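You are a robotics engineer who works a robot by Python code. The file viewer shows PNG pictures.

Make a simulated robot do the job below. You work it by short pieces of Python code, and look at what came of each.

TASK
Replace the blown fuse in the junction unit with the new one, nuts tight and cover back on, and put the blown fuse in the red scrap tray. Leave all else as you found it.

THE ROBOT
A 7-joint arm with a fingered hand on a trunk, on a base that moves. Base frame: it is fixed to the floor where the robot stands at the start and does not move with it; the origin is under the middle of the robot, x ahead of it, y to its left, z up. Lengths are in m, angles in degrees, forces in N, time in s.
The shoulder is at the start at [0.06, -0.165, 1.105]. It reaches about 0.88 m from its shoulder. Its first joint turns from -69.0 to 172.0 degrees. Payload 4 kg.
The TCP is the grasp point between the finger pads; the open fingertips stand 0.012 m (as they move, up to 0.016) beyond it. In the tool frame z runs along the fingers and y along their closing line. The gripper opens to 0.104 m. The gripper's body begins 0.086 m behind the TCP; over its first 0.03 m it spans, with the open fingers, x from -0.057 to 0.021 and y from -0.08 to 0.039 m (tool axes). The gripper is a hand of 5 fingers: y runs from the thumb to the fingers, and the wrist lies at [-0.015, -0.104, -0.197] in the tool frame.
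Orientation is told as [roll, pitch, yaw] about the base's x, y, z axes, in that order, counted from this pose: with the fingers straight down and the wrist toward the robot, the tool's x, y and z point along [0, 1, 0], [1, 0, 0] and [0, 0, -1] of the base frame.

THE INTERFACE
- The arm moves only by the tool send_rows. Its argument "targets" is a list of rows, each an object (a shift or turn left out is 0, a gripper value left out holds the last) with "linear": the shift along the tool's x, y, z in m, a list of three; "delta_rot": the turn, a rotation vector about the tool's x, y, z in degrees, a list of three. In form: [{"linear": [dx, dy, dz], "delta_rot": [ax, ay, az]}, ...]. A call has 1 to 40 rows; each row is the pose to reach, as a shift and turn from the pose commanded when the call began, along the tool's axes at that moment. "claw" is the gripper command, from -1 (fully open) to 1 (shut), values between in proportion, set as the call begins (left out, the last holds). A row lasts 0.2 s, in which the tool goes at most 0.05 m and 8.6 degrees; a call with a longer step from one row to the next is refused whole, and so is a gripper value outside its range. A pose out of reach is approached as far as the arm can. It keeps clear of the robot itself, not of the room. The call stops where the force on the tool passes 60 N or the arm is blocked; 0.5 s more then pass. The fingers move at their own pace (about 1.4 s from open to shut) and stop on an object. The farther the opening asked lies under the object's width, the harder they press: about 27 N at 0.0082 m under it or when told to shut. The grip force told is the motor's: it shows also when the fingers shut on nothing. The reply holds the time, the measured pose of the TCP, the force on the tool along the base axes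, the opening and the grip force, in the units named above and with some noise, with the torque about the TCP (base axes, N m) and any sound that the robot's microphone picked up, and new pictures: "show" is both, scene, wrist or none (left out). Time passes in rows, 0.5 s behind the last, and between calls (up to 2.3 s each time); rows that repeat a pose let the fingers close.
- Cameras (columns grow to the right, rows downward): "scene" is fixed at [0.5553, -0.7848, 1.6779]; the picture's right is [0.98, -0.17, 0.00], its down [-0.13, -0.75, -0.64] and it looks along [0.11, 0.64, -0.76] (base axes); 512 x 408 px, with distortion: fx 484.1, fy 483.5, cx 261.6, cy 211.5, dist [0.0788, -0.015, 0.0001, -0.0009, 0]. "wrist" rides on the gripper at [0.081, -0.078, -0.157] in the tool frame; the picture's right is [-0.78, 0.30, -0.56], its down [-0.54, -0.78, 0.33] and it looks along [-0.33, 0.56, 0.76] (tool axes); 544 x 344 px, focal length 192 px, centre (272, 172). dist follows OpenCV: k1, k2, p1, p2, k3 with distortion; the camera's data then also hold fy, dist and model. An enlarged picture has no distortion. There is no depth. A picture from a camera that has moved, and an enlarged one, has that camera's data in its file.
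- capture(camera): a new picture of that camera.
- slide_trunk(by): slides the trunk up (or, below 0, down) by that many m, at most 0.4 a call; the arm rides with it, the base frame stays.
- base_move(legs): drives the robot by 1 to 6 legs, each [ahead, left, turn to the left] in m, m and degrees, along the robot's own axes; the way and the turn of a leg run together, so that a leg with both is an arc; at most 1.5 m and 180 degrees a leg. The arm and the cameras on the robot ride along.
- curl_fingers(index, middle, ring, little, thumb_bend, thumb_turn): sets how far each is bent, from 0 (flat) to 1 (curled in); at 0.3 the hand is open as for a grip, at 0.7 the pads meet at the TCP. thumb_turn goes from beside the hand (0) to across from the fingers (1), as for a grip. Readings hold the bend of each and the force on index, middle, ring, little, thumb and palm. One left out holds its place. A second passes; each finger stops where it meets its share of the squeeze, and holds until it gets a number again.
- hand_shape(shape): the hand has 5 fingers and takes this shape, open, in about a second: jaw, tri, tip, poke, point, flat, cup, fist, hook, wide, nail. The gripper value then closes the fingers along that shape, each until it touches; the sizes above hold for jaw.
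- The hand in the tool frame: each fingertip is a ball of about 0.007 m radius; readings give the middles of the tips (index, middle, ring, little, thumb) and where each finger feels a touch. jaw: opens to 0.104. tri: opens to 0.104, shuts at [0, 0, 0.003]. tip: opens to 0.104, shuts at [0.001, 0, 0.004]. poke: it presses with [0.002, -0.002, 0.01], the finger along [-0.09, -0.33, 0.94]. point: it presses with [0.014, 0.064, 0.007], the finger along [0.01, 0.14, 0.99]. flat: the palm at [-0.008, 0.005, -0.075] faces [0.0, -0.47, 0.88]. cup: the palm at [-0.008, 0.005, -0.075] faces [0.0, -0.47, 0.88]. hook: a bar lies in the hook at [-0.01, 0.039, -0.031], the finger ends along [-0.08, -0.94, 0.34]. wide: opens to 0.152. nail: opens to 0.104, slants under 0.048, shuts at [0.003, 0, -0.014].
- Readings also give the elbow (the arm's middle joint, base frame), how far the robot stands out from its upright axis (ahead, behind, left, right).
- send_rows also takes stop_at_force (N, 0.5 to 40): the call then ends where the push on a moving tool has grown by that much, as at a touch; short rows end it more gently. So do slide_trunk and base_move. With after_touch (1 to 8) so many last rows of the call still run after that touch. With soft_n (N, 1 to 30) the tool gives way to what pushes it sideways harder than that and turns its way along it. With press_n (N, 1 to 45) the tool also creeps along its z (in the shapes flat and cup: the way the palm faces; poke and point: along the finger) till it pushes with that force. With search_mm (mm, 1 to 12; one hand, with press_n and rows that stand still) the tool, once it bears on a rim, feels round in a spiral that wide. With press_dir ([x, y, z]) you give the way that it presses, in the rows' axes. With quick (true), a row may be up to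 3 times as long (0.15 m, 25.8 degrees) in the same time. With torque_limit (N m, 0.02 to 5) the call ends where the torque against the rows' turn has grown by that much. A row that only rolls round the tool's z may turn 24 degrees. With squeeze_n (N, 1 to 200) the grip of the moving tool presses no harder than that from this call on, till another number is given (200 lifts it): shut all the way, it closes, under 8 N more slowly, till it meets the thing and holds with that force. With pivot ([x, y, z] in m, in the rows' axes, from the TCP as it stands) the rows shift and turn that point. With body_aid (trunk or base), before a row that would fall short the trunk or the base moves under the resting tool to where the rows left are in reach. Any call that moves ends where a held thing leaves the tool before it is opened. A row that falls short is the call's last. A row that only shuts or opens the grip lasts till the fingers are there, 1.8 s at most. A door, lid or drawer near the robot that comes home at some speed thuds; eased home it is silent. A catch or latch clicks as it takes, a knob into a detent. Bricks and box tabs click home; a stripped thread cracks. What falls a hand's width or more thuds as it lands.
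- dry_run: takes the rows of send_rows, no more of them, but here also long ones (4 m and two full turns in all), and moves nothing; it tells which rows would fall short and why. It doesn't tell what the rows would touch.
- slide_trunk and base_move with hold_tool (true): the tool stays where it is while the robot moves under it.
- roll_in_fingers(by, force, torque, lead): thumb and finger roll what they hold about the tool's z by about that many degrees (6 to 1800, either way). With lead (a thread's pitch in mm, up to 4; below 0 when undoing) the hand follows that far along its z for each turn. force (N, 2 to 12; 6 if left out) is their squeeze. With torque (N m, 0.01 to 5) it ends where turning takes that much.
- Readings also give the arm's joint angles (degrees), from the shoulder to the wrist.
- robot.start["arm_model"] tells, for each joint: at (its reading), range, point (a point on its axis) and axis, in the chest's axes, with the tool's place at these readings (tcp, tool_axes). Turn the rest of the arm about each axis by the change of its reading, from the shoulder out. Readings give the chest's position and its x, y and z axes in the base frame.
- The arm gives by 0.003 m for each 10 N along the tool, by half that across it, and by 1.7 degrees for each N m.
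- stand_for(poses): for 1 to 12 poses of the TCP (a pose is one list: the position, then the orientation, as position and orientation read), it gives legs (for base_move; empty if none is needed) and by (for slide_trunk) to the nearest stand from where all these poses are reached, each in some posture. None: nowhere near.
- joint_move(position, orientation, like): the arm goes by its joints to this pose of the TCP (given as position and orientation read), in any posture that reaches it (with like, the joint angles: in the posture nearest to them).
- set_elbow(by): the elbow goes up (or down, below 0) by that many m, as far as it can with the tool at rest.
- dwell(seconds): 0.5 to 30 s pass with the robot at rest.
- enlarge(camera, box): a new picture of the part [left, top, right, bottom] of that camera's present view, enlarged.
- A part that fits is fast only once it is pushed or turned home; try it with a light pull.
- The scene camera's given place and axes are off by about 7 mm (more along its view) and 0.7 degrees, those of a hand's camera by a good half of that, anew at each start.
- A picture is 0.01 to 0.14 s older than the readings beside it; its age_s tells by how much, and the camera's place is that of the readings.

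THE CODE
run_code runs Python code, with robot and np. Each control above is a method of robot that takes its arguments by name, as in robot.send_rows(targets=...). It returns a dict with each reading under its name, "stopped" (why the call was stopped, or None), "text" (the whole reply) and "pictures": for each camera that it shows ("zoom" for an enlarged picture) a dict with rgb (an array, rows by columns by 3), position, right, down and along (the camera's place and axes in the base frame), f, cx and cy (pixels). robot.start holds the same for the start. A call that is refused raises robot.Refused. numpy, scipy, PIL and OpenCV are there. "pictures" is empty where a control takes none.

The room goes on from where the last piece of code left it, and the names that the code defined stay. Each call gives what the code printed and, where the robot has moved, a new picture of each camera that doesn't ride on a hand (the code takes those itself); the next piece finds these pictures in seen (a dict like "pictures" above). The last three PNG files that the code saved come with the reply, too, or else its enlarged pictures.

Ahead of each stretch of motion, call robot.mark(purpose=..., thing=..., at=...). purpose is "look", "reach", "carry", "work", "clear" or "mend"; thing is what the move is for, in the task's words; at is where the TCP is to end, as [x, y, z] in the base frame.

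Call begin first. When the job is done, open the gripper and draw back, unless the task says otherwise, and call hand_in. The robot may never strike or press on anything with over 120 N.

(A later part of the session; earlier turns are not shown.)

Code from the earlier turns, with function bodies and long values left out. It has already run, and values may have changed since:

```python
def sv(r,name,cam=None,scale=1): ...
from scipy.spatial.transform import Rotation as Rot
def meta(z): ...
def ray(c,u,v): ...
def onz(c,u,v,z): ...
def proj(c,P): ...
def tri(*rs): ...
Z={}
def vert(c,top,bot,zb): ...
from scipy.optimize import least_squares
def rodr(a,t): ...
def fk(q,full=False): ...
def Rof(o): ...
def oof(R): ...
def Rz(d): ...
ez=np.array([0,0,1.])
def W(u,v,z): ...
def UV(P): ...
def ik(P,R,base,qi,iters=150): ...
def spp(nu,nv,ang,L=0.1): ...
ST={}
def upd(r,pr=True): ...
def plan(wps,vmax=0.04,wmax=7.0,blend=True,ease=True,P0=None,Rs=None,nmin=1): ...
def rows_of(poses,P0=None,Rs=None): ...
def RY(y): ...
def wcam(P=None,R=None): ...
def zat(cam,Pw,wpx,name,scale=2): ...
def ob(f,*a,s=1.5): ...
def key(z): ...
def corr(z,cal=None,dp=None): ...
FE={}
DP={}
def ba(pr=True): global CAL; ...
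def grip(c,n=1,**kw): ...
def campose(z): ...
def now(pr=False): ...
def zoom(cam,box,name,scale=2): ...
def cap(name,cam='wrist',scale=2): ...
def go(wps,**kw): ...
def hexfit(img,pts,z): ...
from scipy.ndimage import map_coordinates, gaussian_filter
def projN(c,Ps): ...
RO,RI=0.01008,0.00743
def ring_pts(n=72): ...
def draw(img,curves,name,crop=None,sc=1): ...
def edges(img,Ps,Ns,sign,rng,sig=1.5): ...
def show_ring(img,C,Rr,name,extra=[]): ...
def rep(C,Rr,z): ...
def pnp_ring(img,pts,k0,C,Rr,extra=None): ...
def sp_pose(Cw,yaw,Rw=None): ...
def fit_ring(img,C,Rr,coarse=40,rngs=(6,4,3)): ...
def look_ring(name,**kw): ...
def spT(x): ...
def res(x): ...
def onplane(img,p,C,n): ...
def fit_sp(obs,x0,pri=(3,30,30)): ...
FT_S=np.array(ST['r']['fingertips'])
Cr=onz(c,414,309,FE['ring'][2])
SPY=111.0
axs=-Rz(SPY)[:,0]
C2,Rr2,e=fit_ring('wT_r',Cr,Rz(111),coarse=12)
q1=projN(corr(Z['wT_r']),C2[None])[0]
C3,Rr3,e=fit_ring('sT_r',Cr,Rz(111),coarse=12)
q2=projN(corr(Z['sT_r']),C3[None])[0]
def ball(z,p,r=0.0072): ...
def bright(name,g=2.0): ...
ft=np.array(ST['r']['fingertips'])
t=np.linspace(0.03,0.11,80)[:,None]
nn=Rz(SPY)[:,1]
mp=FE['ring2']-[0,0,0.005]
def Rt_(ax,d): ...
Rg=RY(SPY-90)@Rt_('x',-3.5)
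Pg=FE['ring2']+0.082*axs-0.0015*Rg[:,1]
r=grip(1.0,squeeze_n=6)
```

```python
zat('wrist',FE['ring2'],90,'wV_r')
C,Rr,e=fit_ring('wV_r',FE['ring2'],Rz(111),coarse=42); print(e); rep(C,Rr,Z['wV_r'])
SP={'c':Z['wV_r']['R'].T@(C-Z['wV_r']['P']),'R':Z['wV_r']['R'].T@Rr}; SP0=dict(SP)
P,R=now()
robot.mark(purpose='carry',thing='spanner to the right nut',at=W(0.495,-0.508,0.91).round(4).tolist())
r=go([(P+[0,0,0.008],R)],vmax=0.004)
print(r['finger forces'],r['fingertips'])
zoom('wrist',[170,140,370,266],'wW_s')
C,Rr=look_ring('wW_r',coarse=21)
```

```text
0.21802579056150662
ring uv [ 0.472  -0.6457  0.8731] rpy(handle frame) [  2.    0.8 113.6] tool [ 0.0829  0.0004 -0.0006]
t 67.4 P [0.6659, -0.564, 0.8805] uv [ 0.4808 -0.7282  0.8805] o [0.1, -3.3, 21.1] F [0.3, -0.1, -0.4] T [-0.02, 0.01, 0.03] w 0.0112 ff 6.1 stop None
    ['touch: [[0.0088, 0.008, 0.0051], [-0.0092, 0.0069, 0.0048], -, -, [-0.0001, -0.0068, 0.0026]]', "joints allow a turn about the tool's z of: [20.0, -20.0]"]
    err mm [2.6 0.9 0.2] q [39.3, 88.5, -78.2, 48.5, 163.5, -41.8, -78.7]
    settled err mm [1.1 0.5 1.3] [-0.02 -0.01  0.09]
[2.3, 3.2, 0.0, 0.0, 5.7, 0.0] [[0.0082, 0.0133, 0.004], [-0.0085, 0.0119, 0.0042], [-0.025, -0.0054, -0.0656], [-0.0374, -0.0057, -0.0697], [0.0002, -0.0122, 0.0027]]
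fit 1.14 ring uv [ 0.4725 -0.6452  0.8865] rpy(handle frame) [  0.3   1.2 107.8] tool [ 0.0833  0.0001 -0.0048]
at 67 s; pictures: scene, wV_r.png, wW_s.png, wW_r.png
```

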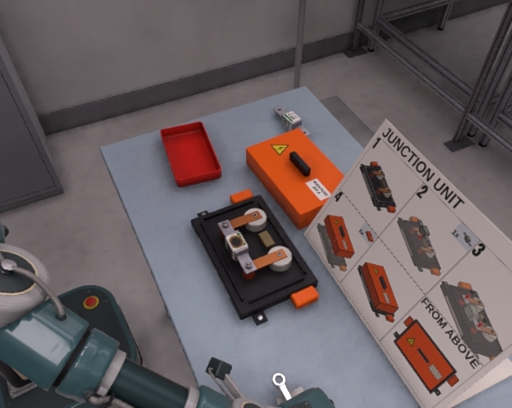

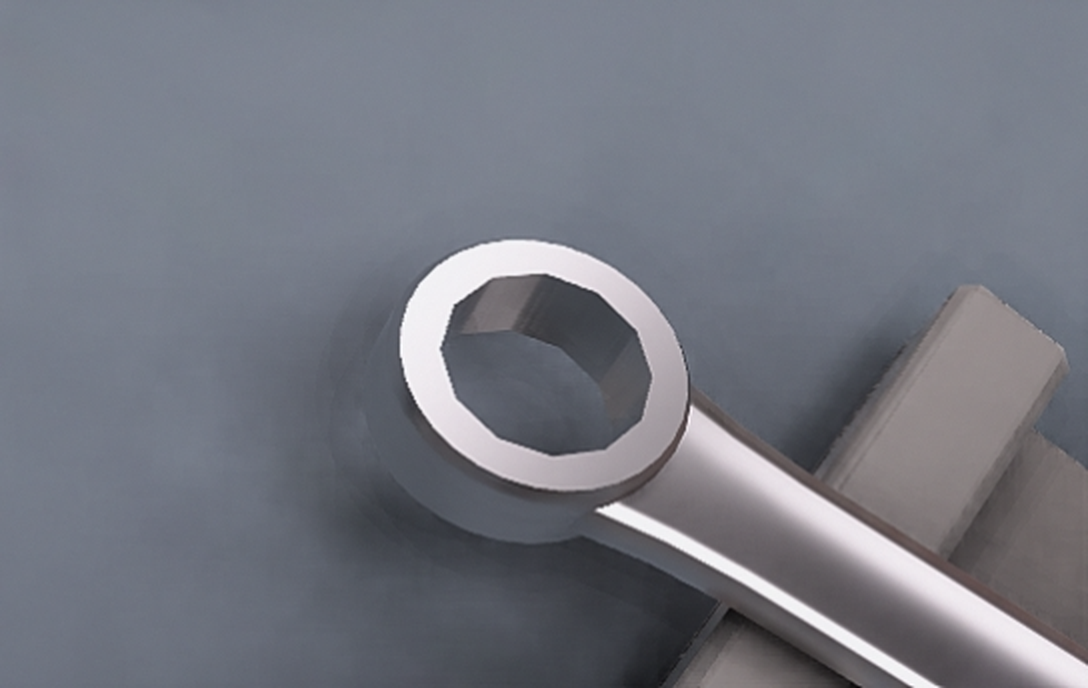

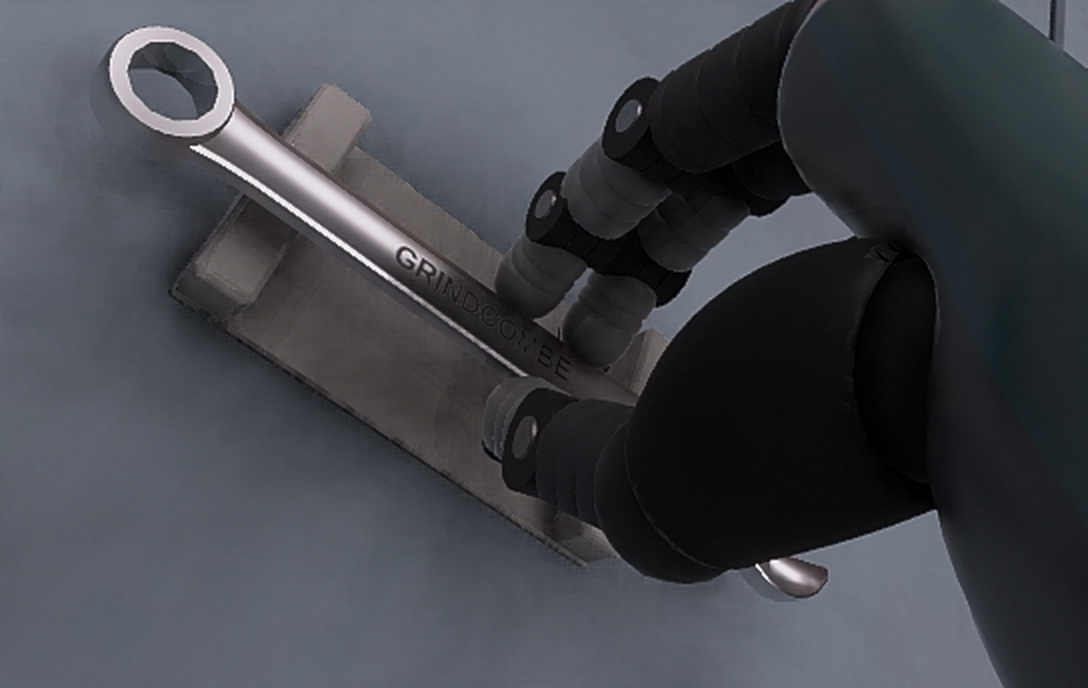

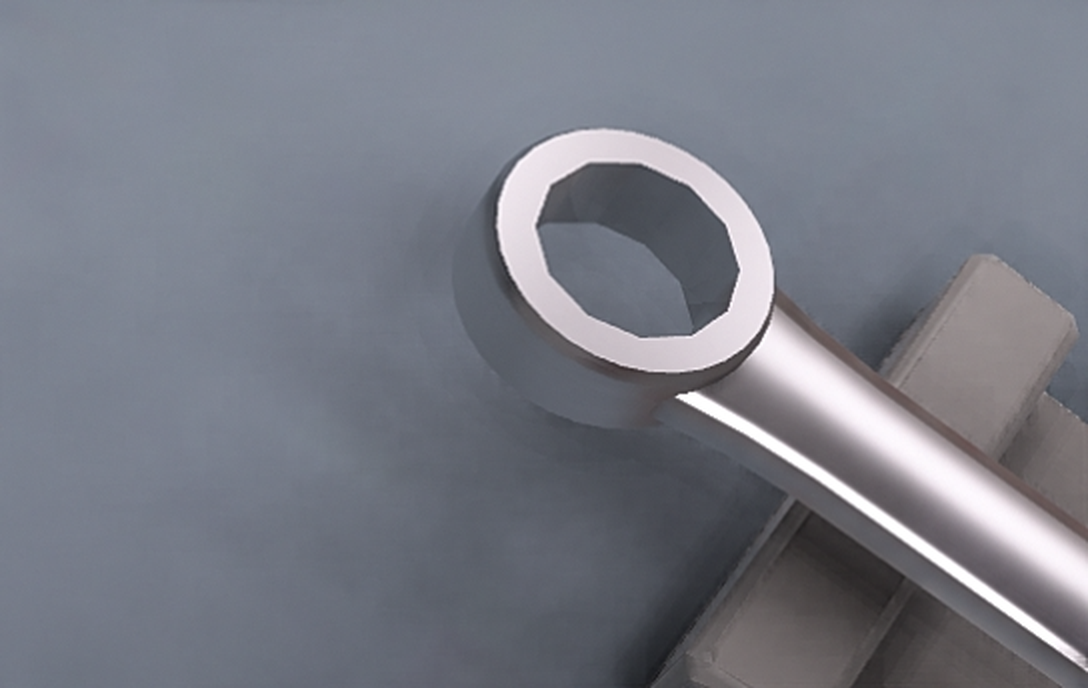

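```python
RH=0.009
def fit_ring(img,C,Rr,coarse=90,rngs=(10,6,4,3),free=False):
    o,i_,N=ring_pts(96); c=corr(Z[img]); g=gaussian_filter(Z[img]['rgb'].astype(float).mean(2),2.5)
    ins=projN(c,C+(i_*0.85)@Rr.T); out=projN(c,C+(o*1.1)@Rr.T); a=projN(c,C+(0.5*(i_+o))@Rr.T)
    def val(p,s): return map_coordinates(g,[p[:,1]+s[1]-.5,p[:,0]+s[0]-.5],order=1,mode='nearest')
    def sc(s):
        va=val(a,s); return np.minimum(np.abs(va-val(ins,s)),50).mean()+np.minimum(np.abs(va-val(out,s)),50).mean()-2*np.abs(np.diff(va)).mean()
    s=max([(x,y) for x in range(-coarse,coarse+1,6) for y in range(-coarse,coarse+1,6)] or [(0,0)],key=sc)
    s=max([(s[0]+x,s[1]+y) for x in range(-4,5,2) for y in range(-4,5,2)],key=sc)
    w=(C-c['position'])@c['along']; C=C+(c['right']*s[0]+c['down']*s[1])*w/c['f']
    for it,rng in enumerate(rngs):
        E=[]
        for L in (o,i_):
            e,n,st=edges(img,C+L@Rr.T,N@Rr.T,0,rng,1.2); ok=st>max(1.5,0.2*np.percentile(st,70)); E.append((L[ok],e[ok],n[ok]))
        L=i_-[0,0,RH]; cam=Rr.T@(c['position']-C); tt=(0-L[:,2])/(cam[2]-L[:,2]); X=L+(cam-L)*tt[:,None]
        vis=np.linalg.norm(X[:,:2],axis=1)<RI*0.85
        if it>0 and vis.sum()>5:
            L=L[vis]; e,n,st=edges(img,C+L@Rr.T,N[vis]@Rr.T,0,(12,12,6,4)[min(it,3)],1.5); ok=st>0.8; E.append((L[ok],e[ok],n[ok]))
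        def res(x):
            R=Rot.from_rotvec(x[3:]).as_matrix()@Rr
            return np.r_[np.concatenate([((projN(c,C+x[:3]+L@R.T)-e)*n).sum(1)*wt for (L,e,n),wt in zip(E,(0.3,1,0.6))]),x[:3]/0.004,x[3:]/0.1]
        s=least_squares(res,np.zeros(6),x_scale=[1e-4]*3+[1e-2]*3,loss='soft_l1',f_scale=0.5)
        C=C+s.x[:3];Rr=Rot.from_rotvec(s.x[3:]).as_matrix()@Rr
    return C,Rr,np.median(np.abs(s.fun))
def show_ring(img,C,Rr,name,extra=[]):
    o,i_,N=ring_pts(144); p=projN(corr(Z[img]),C[None]-[0,0,0.003])[0]; h=200
    draw(img,[(C+o@Rr.T,'red'),(C+i_@Rr.T,'lime'),(C+(i_-[0,0,RH])@Rr.T,'yellow')]+extra,name,crop=np.array([p[0]-h,p[1]-h,p[0]+h,p[1]+h]).astype(int),sc=2)
for im,C_,y in (('wG_r',FE['ring'],106),('wT_r',FE['ring2'],111),('wS_r',FE['ring2'],111),('wV_r',FE['ring2'],113)):
    C,Rr,e=fit_ring(im,C_,Rz(y),coarse=48); print(im,round(e,2),end=' '); rep(C,Rr,Z[im])
z=Z['wW_r']; C,Rr,e=fit_ring('wW_r',z['P']+z['R']@SP['c'],Rz(110)); print(round(e,2),end=' '); rep(C,Rr,z); show_ring('wW_r',C,Rr,'o1')
SP={'c':z['R'].T@(C-z['P']),'R':z['R'].T@Rr}
r=upd(robot.dwell(seconds=1.0)); print(r['finger forces'],r['fingertips'])
C,Rr=look_ring('wX_r',coarse=30)
```

```text
wG_r 0.17 ring uv [ 0.4855 -0.6408  0.8745] rpy(handle frame) [  0.9   0.4 108.6] tool [0.0797 0.0036 0.0296]
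wT_r 0.12 ring uv [ 0.4753 -0.6453  0.8749] rpy(handle frame) [  1.9   0.5 112.3] tool [0.079  0.0021 0.0207]
wS_r 0.08 ring uv [ 0.4751 -0.6457  0.8731] rpy(handle frame) [  1.6  -0.  112.4] tool [0.0752 0.005  0.013 ]
wV_r 0.18 ring uv [ 0.472  -0.6457  0.873 ] rpy(handle frame) [  1.8   0.1 113.2] tool [ 0.0829  0.0004 -0.0006]
0.16 ring uv [ 0.4777 -0.6454  0.8843] rpy(handle frame) [  5.2  -1.4 107.5] tool [ 0.0826  0.0051 -0.0023]
t 68.4 P [0.6649, -0.5647, 0.8826] uv [ 0.4797 -0.7286  0.8826] o [0.1, -3.4, 21.1] F [1.2, 0.8, 2.0] T [-0.02, -0.02, -0.02] w 0.0 ff 2.7 stop None
    ['mean force: [0.36, -0.28, 0.43]', 'touch: [-, [-0.0123, 0.0032, 0.0116], -, -, -]']
[0.0, 2.7, 0.1, 0.0, 0.1, 0.0] [[0.0089, 0.0071, 0.005], [-0.0088, 0.0051, 0.0038], [-0.0252, -0.0072, -0.0558], [-0.0357, -0.0087, -0.0608], [0.0004, -0.0064, 0.0021]]
fit 0.22 ring uv [ 0.4797 -0.6455  0.874 ] rpy(handle frame) [  1.6  -0.1 101.5] tool [0.0824 0.0065 0.009 ]
at 68 s; pictures: scene, o1.png, wX_r.png
```

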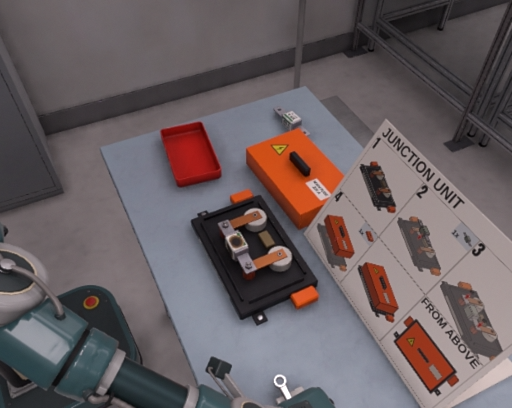

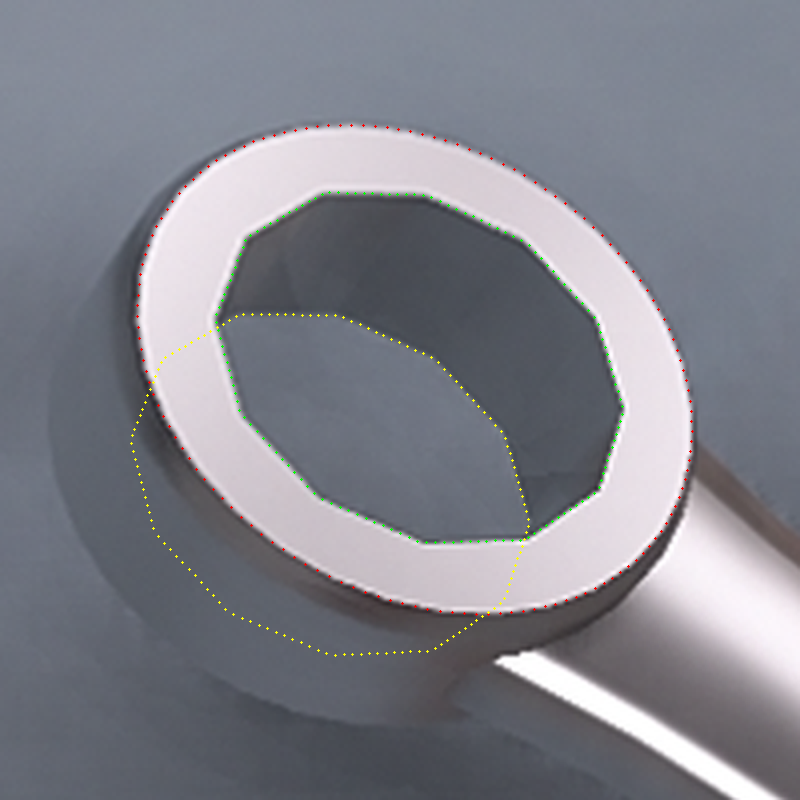

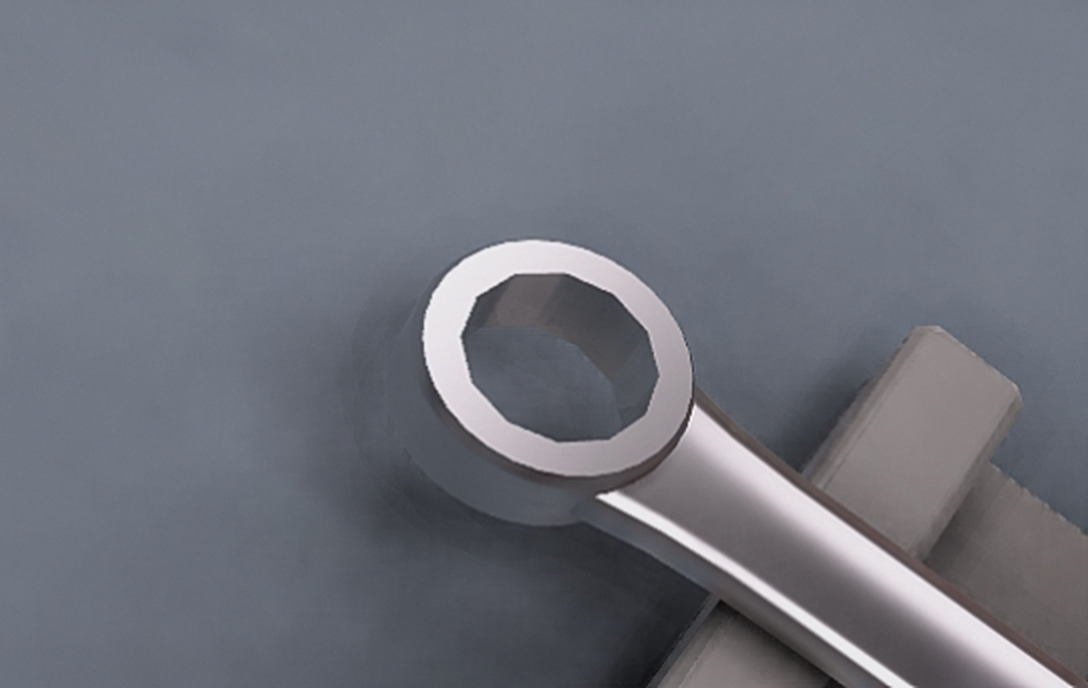

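```python
P,R=now(True)
robot.mark(purpose='mend',thing='spanner, new grip with the nails',at=W(0.484,-0.728,0.862).round(4).tolist())
r=go([(P+[0,0,0.012],RY(12))],vmax=0.008,wmax=5)
r=upd(robot.hand_shape(shape='nail')); print(r['fingertips'],r['bend'])
r=grip(0.5); print(r['fingertips'],r['bend'])
zoom('wrist',[170,140,370,266],'wY_s')
zoom('wrist',[225,172,335,241],'wY_f')
bn=bright('wY_f'); ft=np.array(r['fingertips'])
draw(bn,[(ball(Z['wY_f'],ft[i]),'red') for i in (0,4)],'o1')
```

```text
now [ 0.6642 -0.5645  0.8825] uv [ 0.4791 -0.7282  0.8825] [ 0.07 -3.23 20.74]
t 69.5 P [0.6647, -0.5645, 0.8837] uv [ 0.4795 -0.7284  0.8837] o [0.1, -2.3, 17.9] F [0.4, -0.5, -0.7] T [0.01, 0.0, 0.03] w 0.0 ff 6.0 stop stopped in row 3: the held thing left the tool; the commanded pose is now the measured one
    ["joints allow a turn about the tool's z of: [20.0, -20.0]", 'stopped in row 3: the held thing left the tool; the commanded pose is now the measured one']
    err mm [  0.5  -0.  -10.8] q [39.9, 89.7, -77.9, 51.1, 159.4, -38.9, -72.6]
    settled err mm [  0.4  -0.7 -10.9] [ 0.65 -2.04  5.74]
t 70.4 P [0.6646, -0.5644, 0.8839] uv [ 0.4795 -0.7282  0.8839] o [0.1, -2.3, 17.9] F [0.3, -0.4, -0.3] T [-0.02, -0.04, 0.01] w 0.0988 ff 0.0 stop None
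[[0.0009, 0.0583, 0.0032], [-0.0098, -0.0054, -0.0457], [-0.0251, -0.0068, -0.0586], [-0.0371, -0.0083, -0.0639], [0.0016, -0.0566, 0.0027]] [0.31, 0.92, 0.97, 0.97, 0.31, 0.97]
t 72.5 P [0.6646, -0.5643, 0.8839] uv [ 0.4795 -0.7281  0.8839] o [0.1, -2.3, 17.9] F [-1.0, -0.1, 0.5] T [0.0, -0.01, 0.03] w 0.0266 ff 0.1 stop None
    ['mean force: [-0.14, 0.04, 0.23]', "joints allow a turn about the tool's z of: [20.0, -20.0]"]
[[0.0017, 0.0195, -0.0144], [-0.0088, -0.0046, -0.0482], [-0.0247, -0.0077, -0.0552], [-0.0366, -0.0079, -0.0617], [0.0029, -0.021, -0.015]] [0.71, 0.93, 0.95, 0.96, 0.5, 1.0]
at 73 s; pictures: scene, wY_s.png, wY_f.png, o1.png
```

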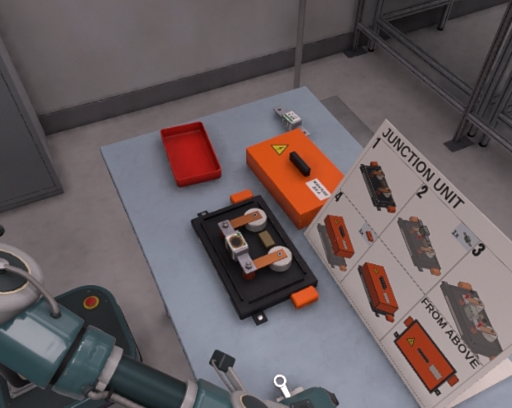

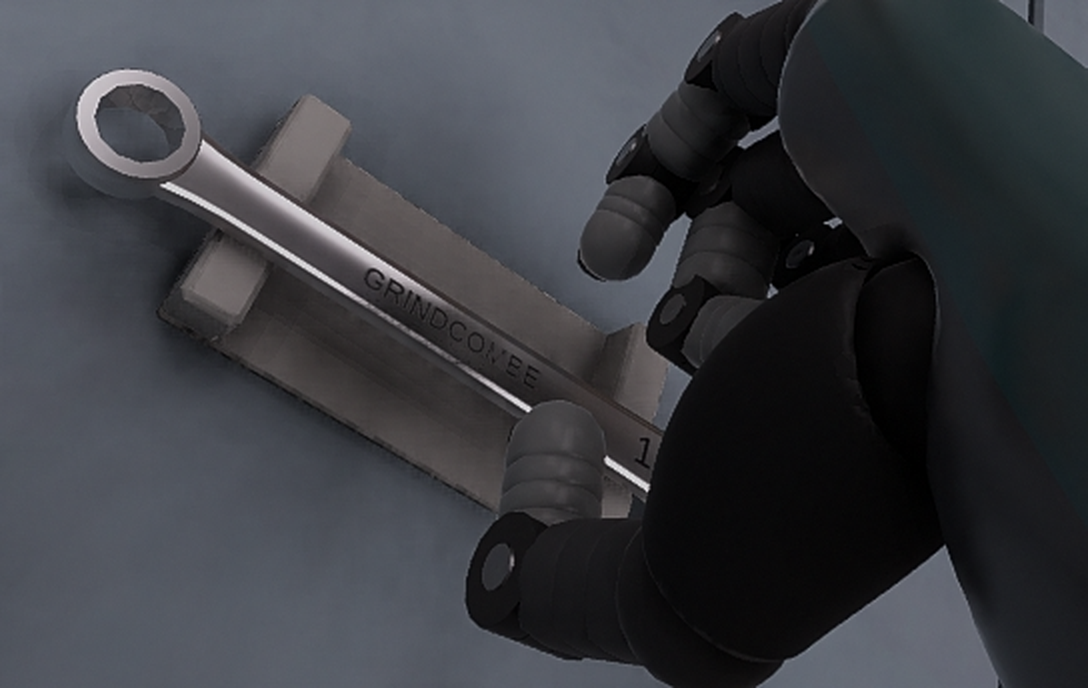

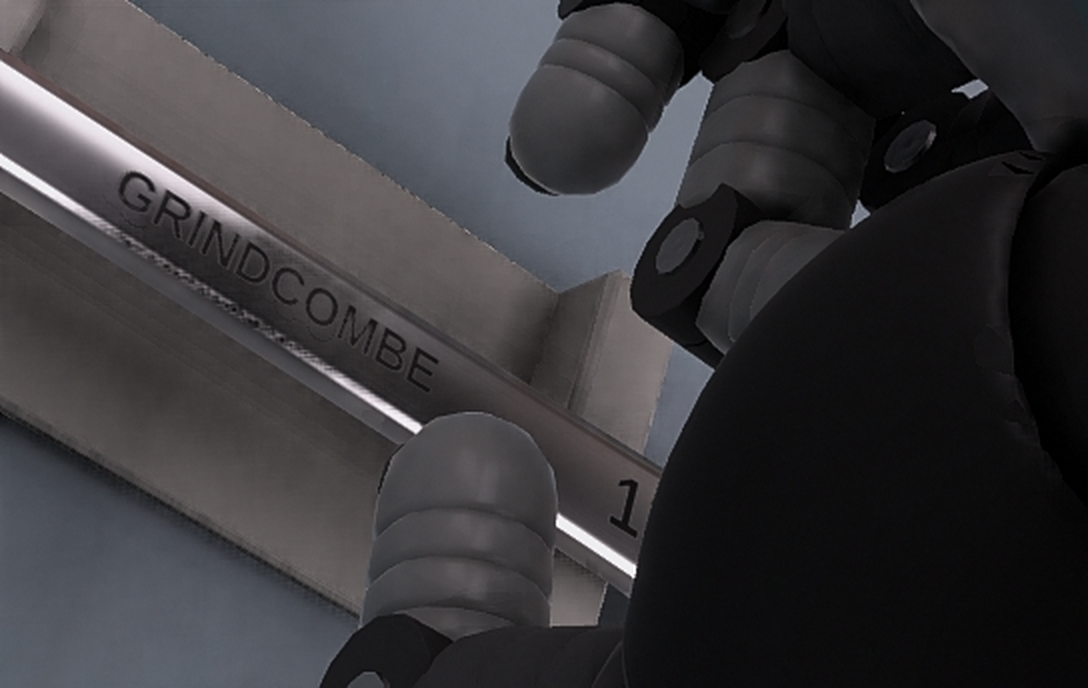

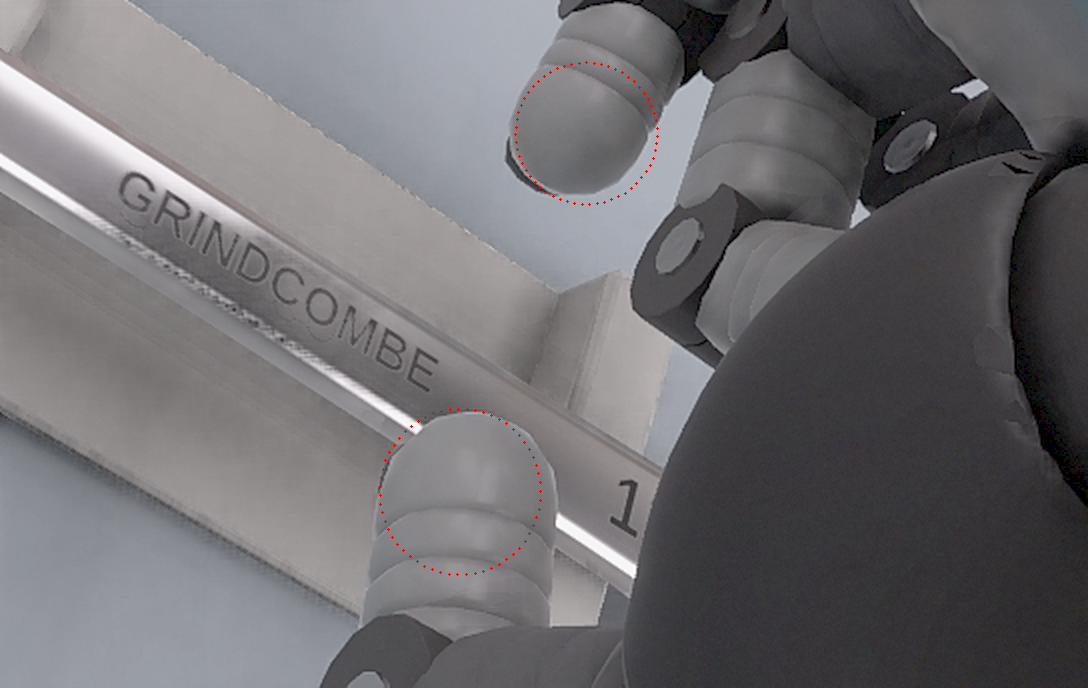

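```python
def sp_on_rest(img,ringpx,Epx):
    c=corr(Z[img]); A=onz(c,*ringpx,0.8744); B=onz(c,*Epx,0.8726); y=np.degrees(np.arctan2(*(A-B)[1::-1])); print(UV(A),UV(B),y,np.linalg.norm(A-B)); return A,y
Cr,SPY=sp_on_rest('wY_s',(138.5,123),(528,375))
axs=-Rz(SPY)[:,0]
Rg=RY(SPY-90)
tipmid=np.array([0.0023,-0.0006,-0.0147])
Pg=Cr+0.084*axs; Pg[2]=0.876; Pg=Pg-Rg@tipmid; print(UV(Pg))
r=go([(Pg+[0,0,0.012],Rg),(Pg,Rg)],vmax=0.007,wmax=4)
zoom('wrist',[225,172,335,241],'wZ_f'); print(r['fingertips'])
```

```text
[ 0.4788 -0.6455  0.8744] [ 0.4795 -0.7305  0.8726] 106.81057400503352 0.08502037568330821
[ 0.4801 -0.7317  0.8613]
t 73.9 P [0.6671, -0.5676, 0.8621] uv [ 0.481  -0.732   0.8621] o [0.0, -0.3, 17.3] F [-0.1, -0.7, 0.2] T [0.01, 0.0, -0.02] w 0.0258 ff 0.0 stop None
    ["joints allow a turn about the tool's z of: [20.0, -20.0]"]
    err mm [ 0.9 -0.   0.8] q [39.2, 86.1, -77.9, 46.7, 157.4, -39.5, -71.6]
    settled err mm [-1.6 -1.5  0.4] [-0.12 -0.19  0.2 ]
[[0.0017, 0.0195, -0.0144], [-0.0088, -0.0046, -0.0482], [-0.0247, -0.0077, -0.0552], [-0.0366, -0.0079, -0.0617], [0.0029, -0.021, -0.015]]
at 74 s; pictures: scene, wZ_f.png
```

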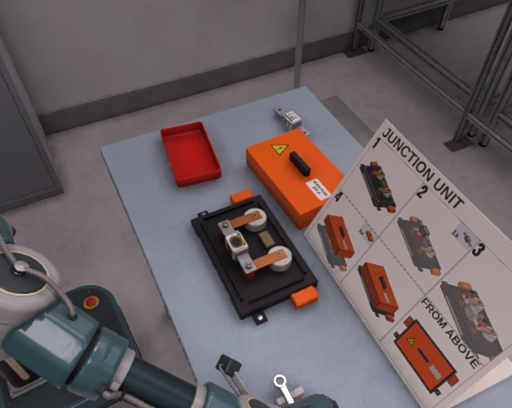

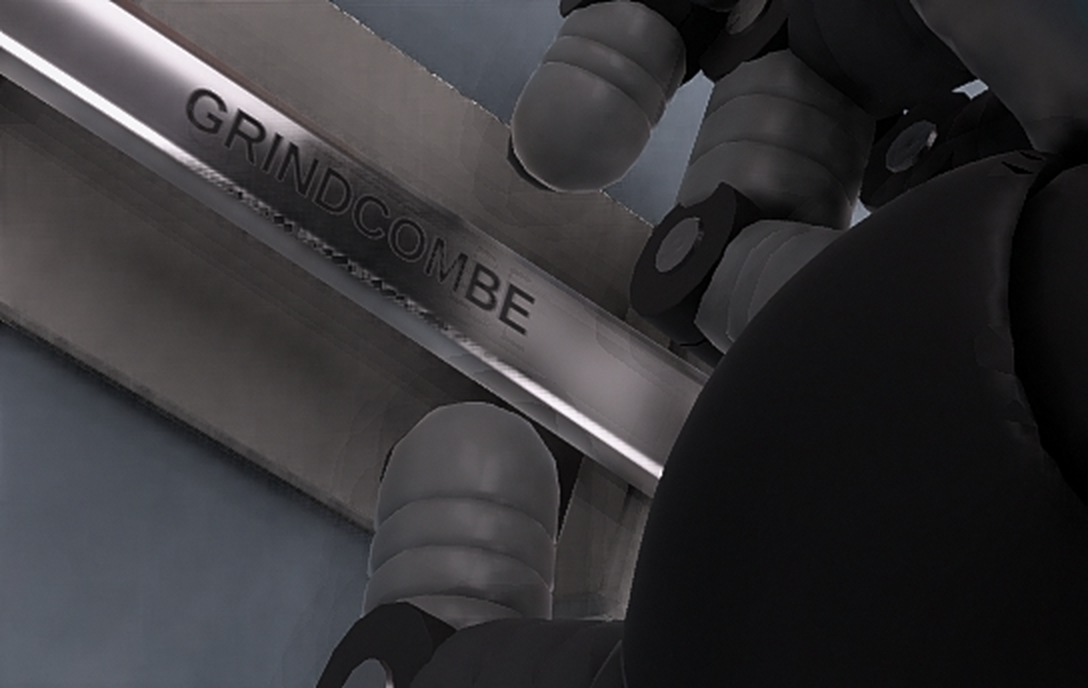

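```python
z=Z['wZ_f']; c=corr(z)
G=onz(c,207,111,0.8726);E_=onz(c,519,310,0.8726); print(np.linalg.norm(G-E_),UV(G),UV(E_),z['R'].T@(E_-z['P']),z['P'])
c=corr(Z['wY_f']);G1=onz(c,139,193,0.8726);E1=onz(c,423,369,0.8726); print(np.linalg.norm(G1-E1),UV(G1),UV(E1))
print(tri(ray(corr(z),207,111),ray(c,139,193)),tri(ray(corr(z),519,310),ray(c,423,369)))
zat('wrist',Cr,90,'wZ_r'); C,Rr,e=fit_ring('wZ_r',Cr,Rz(107),coarse=48); print(round(e,2),end=' '); rep(C,Rr,Z['wZ_r'])
zoom('scene',[240,340,325,408],'sZ_r'); C3,Rr3,e=fit_ring('sZ_r',Cr,Rz(107),coarse=12)
q1=projN(corr(Z['wZ_r']),C[None])[0];q2=projN(corr(Z['sZ_r']),C3[None])[0]
Pq,e=tri(ray(corr(Z['wZ_r']),*q1),ray(corr(Z['sZ_r']),*q2)); print(UV(Pq),e,UV(onz(corr(Z['sZ_r']),*q2,0.8744)))
print({tuple(np.round(k,3)):(v[:3]*1000).round(1).tolist() for k,v in DP.items()})
```

```text
0.03730336987192913 [ 0.4777 -0.6947  0.8726] [ 0.4782 -0.732   0.8726] [ 0.0008  0.     -0.0109] [ 0.6646 -0.5691  0.8617]
0.03674868368426659 [ 0.479  -0.6946  0.8726] [ 0.4796 -0.7314  0.8726]
(array([ 0.6694, -0.5354,  0.8473]), [0.00046434991313652535, 0.00046434991313639877]) (array([ 0.6622, -0.5664,  0.8768]), [0.0007642797164370573, 0.0007642797164369586])
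0.18 ring uv [ 0.478  -0.6459  0.874 ] rpy(handle frame) [  1.7   0.3 108.4] tool [ 0.0868  0.0009 -0.0125]
[ 0.4799 -0.6452  0.8716] [0.0007884439890331931, 0.0007884439890330667] [ 0.4799 -0.6455  0.8744]
{(np.float64(0.355), np.float64(0.248), np.float64(1.115)): [0.0, -0.1, 0.0], (np.float64(0.364), np.float64(0.157), np.float64(1.115)): [0.0, 0.0, 0.1], (np.float64(0.633), np.float64(-0.202), np.float64(0.984)): [-0.1, 0.0, -0.1], (np.float64(0.353), np.float64(0.25), np.float64(1.114)): [0.0, -0.2, 0.0], (np.float64(0.633), np.float64(-0.202), np.float64(0.986)): [-0.3, 0.1, -0.4], (np.float64(0.78), np.float64(-0.02), np.float64(0.922)): [-0.0, 0.1, 0.1], (np.float64(0.665), np.float64(-0.3), np.float64(0.989)): [0.6, -0.1, 0.2], (np.float64(0.67), np.float64(-0.555), np.float64(0.904)): [-0.0, 0.2, 0.3], (np.float64(0.615), np.float64(-0.342), np.float64(0.927)): [-0.0, 0.1, -0.1], (np.float64(0.668), np.float64(-0.556), np.float64(0.881)): [-0.0, -0.0, 0.0], (np.float64(0.665), np.float64(-0.56), np.float64(0.895)): [-0.2, -0.4, -0.1]}
at 74 s; pictures: wZ_r.png, sZ_r.png
```

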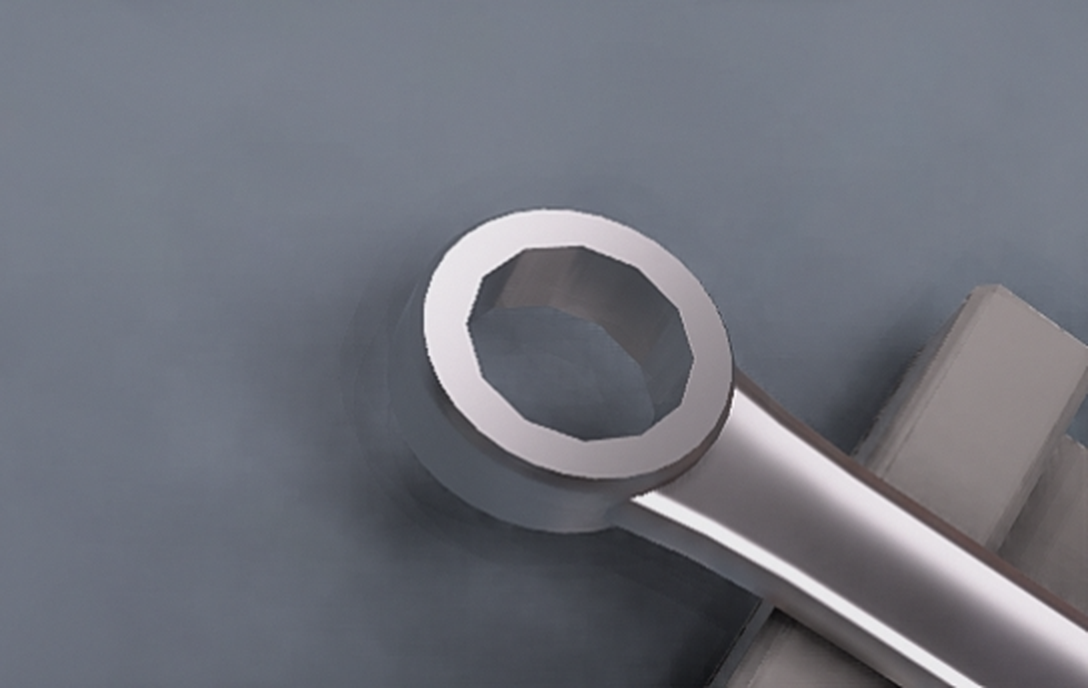

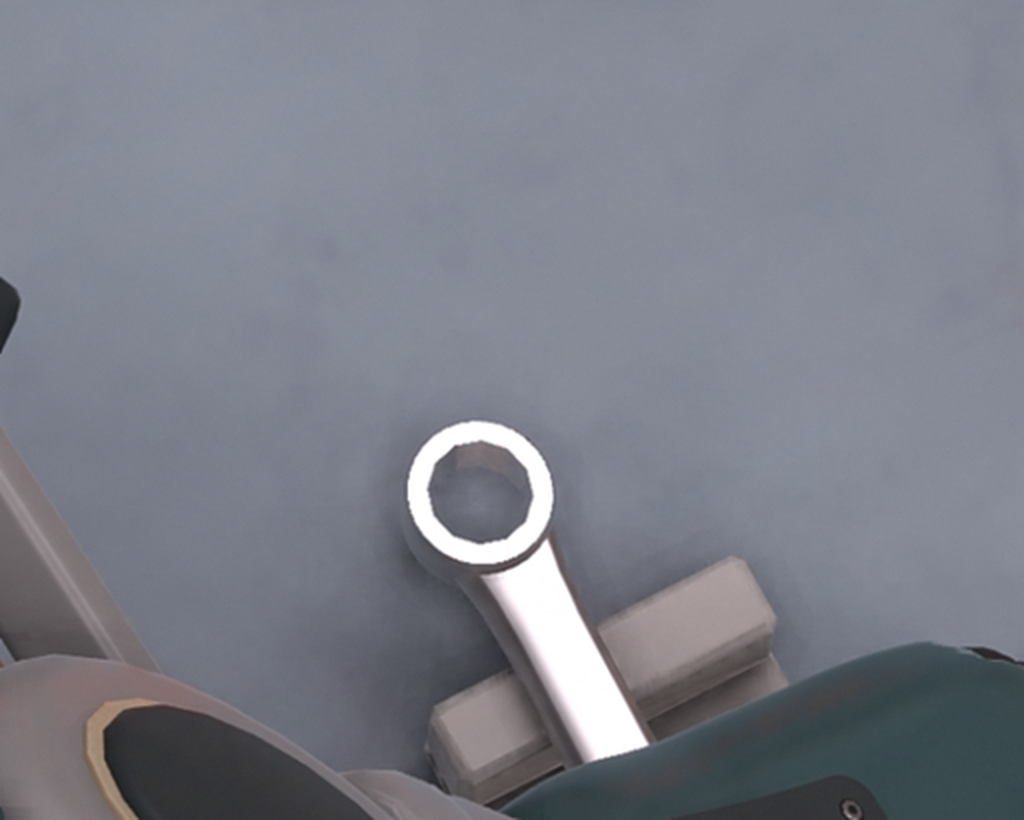

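```python
r=grip(1.0,squeeze_n=8)
print(r['finger forces'],r['fingertips'])
SP_GRIP=now(True)
z=Z['wZ_r']; SP={'c':z['R'].T@(C-z['P']),'R':z['R'].T@Rr}
zoom('wrist',[225,172,335,241],'wa_f')
zat('wrist',Cr,90,'wa_r')
P,R=now()
r=go([(P+[0,0,0.007],R)],vmax=0.004)
print(r['finger forces'],r['fingertips'])
zoom('wrist',[225,172,335,241],'wb_f')
zoom('wrist',[170,140,370,266],'wb_s')
```

```text
t 75.6 P [0.6671, -0.5677, 0.8624] uv [ 0.481  -0.7321  0.8624] o [-0.1, -0.3, 17.3] F [0.1, -0.1, 0.0] T [-0.02, 0.0, -0.02] w 0.0075 ff 7.5 stop None
    ['mean force: [0.01, -0.02, 0.61]', 'touch: [[-0.0004, 0.005, -0.0067], -, -, -, [-0.001, -0.0098, -0.0067]]', "joints allow a turn about the tool's z of: [20.0, -20.0]"]
[7.6, 0.0, 0.1, 0.0, 7.3, 0.0] [[0.0034, 0.0101, -0.0134], [-0.0087, -0.004, -0.0525], [-0.0244, -0.0073, -0.0607], [-0.0355, -0.007, -0.0668], [0.0024, -0.0139, -0.0148]]
now [ 0.6646 -0.5692  0.862 ] uv [ 0.4782 -0.7328  0.862 ] [-0.21 -0.14 17.02]
t 76.8 P [0.667, -0.5672, 0.8695] uv [ 0.481  -0.7316  0.8695] o [0.0, -0.3, 17.3] F [0.0, -0.3, -0.9] T [-0.04, -0.01, 0.0] w 0.0071 ff 8.3 stop None
    ['touch: [[-0.0015, 0.0053, -0.0066], -, -, -, [-0.0013, -0.0088, -0.0074]]', "joints allow a turn about the tool's z of: [20.0, -20.0]"]
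    err mm [2.4 2.  0.5] q [39.9, 87.1, -77.5, 48.1, 155.8, -39.4, -70.1]
    settled err mm [ 2.2  2.1 -0.7] [ 0.03 -0.06  0.  ]
[7.0, 0.1, 0.0, 0.1, 7.2, 0.0] [[0.0034, 0.0101, -0.0134], [-0.0092, -0.0029, -0.0595], [-0.0247, -0.0048, -0.0653], [-0.0371, -0.0052, -0.0714], [0.0036, -0.0135, -0.0143]]
at 77 s; pictures: scene, wa_r.png, wb_f.png, wb_s.png
```

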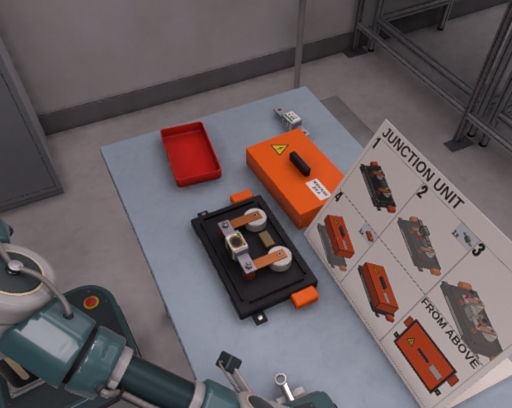

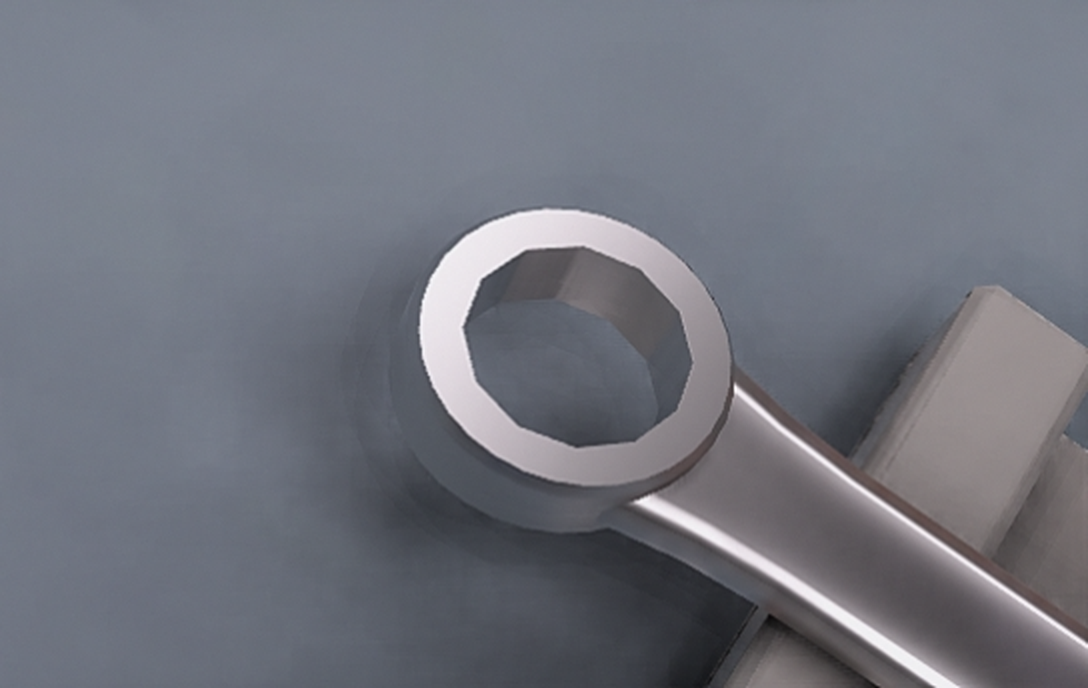

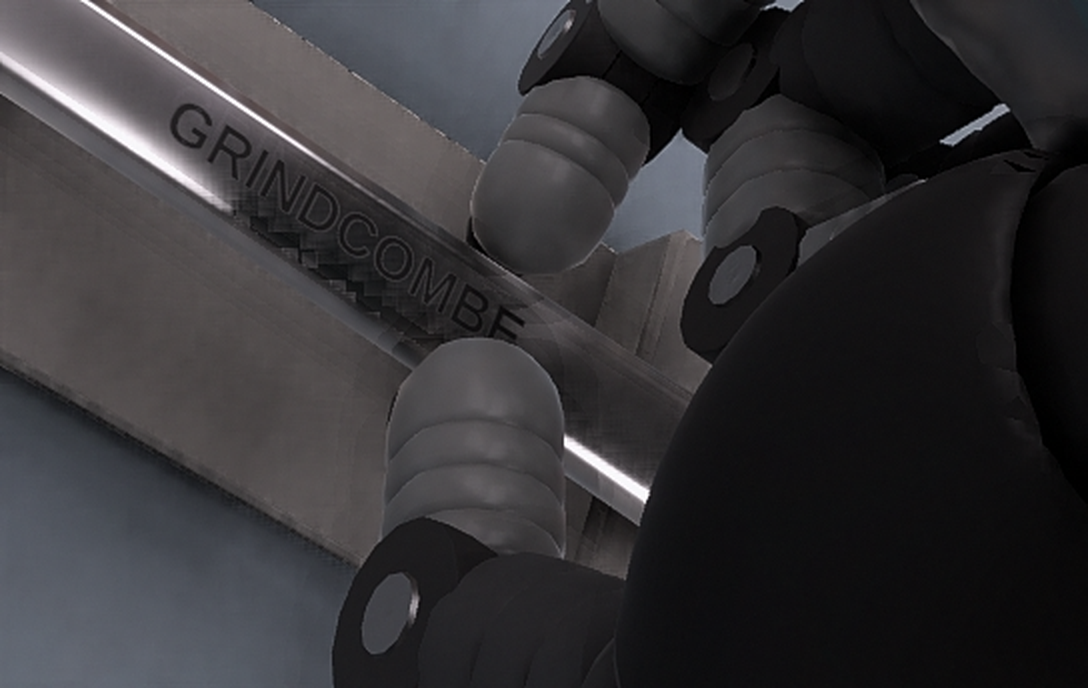

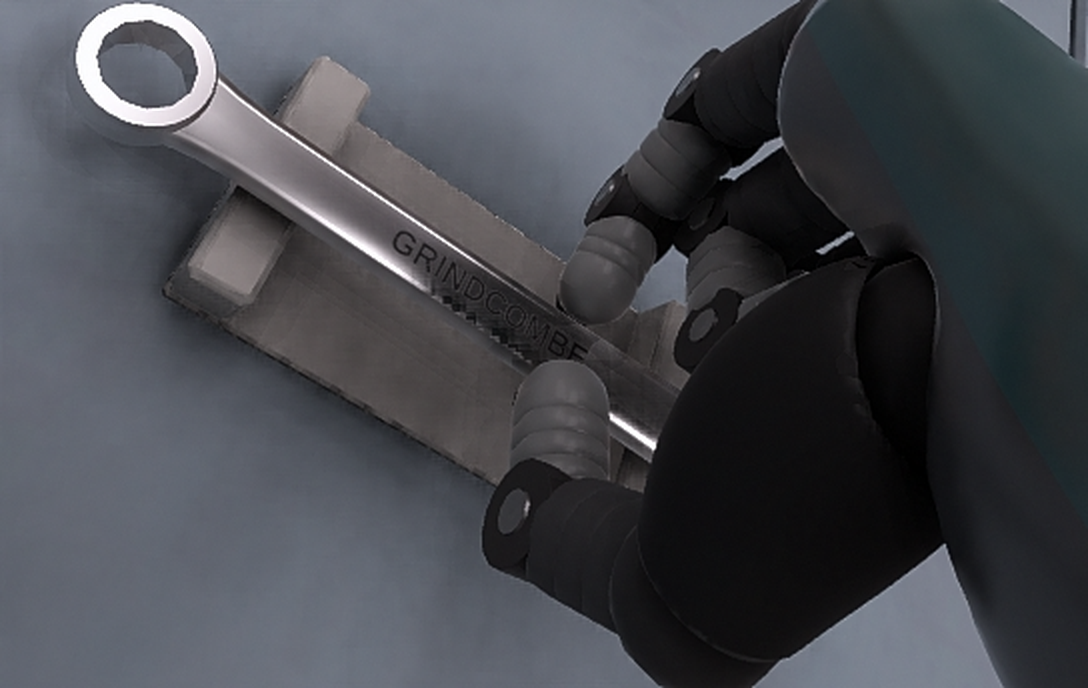

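```python
z=Z['wa_r']; C,Rr,e=fit_ring('wa_r',Cr,Rz(107),coarse=48); print(round(e,2),end=' '); rep(C,Rr,z)
SP={'c':z['R'].T@(C-z['P'])+[0,0,-0.004],'R':z['R'].T@Rr}
C,Rr=look_ring('wb_r',coarse=120); show_ring('wb_r',C,Rr,'o1')
zoom('wrist',[290,230,400,300],'wb_o')
```

```text
0.24 ring uv [ 0.4777 -0.646   0.874 ] rpy(handle frame) [ -3.1   0.5 107.1] tool [ 0.0868  0.0006 -0.0124]
fit 0.14 ring uv [ 0.4813 -0.6444  0.8767] rpy(handle frame) [ -4.9   2.5 105.5] tool [ 0.087   0.0016 -0.0087]
at 77 s; pictures: wb_r.png, o1.png, wb_o.png
```

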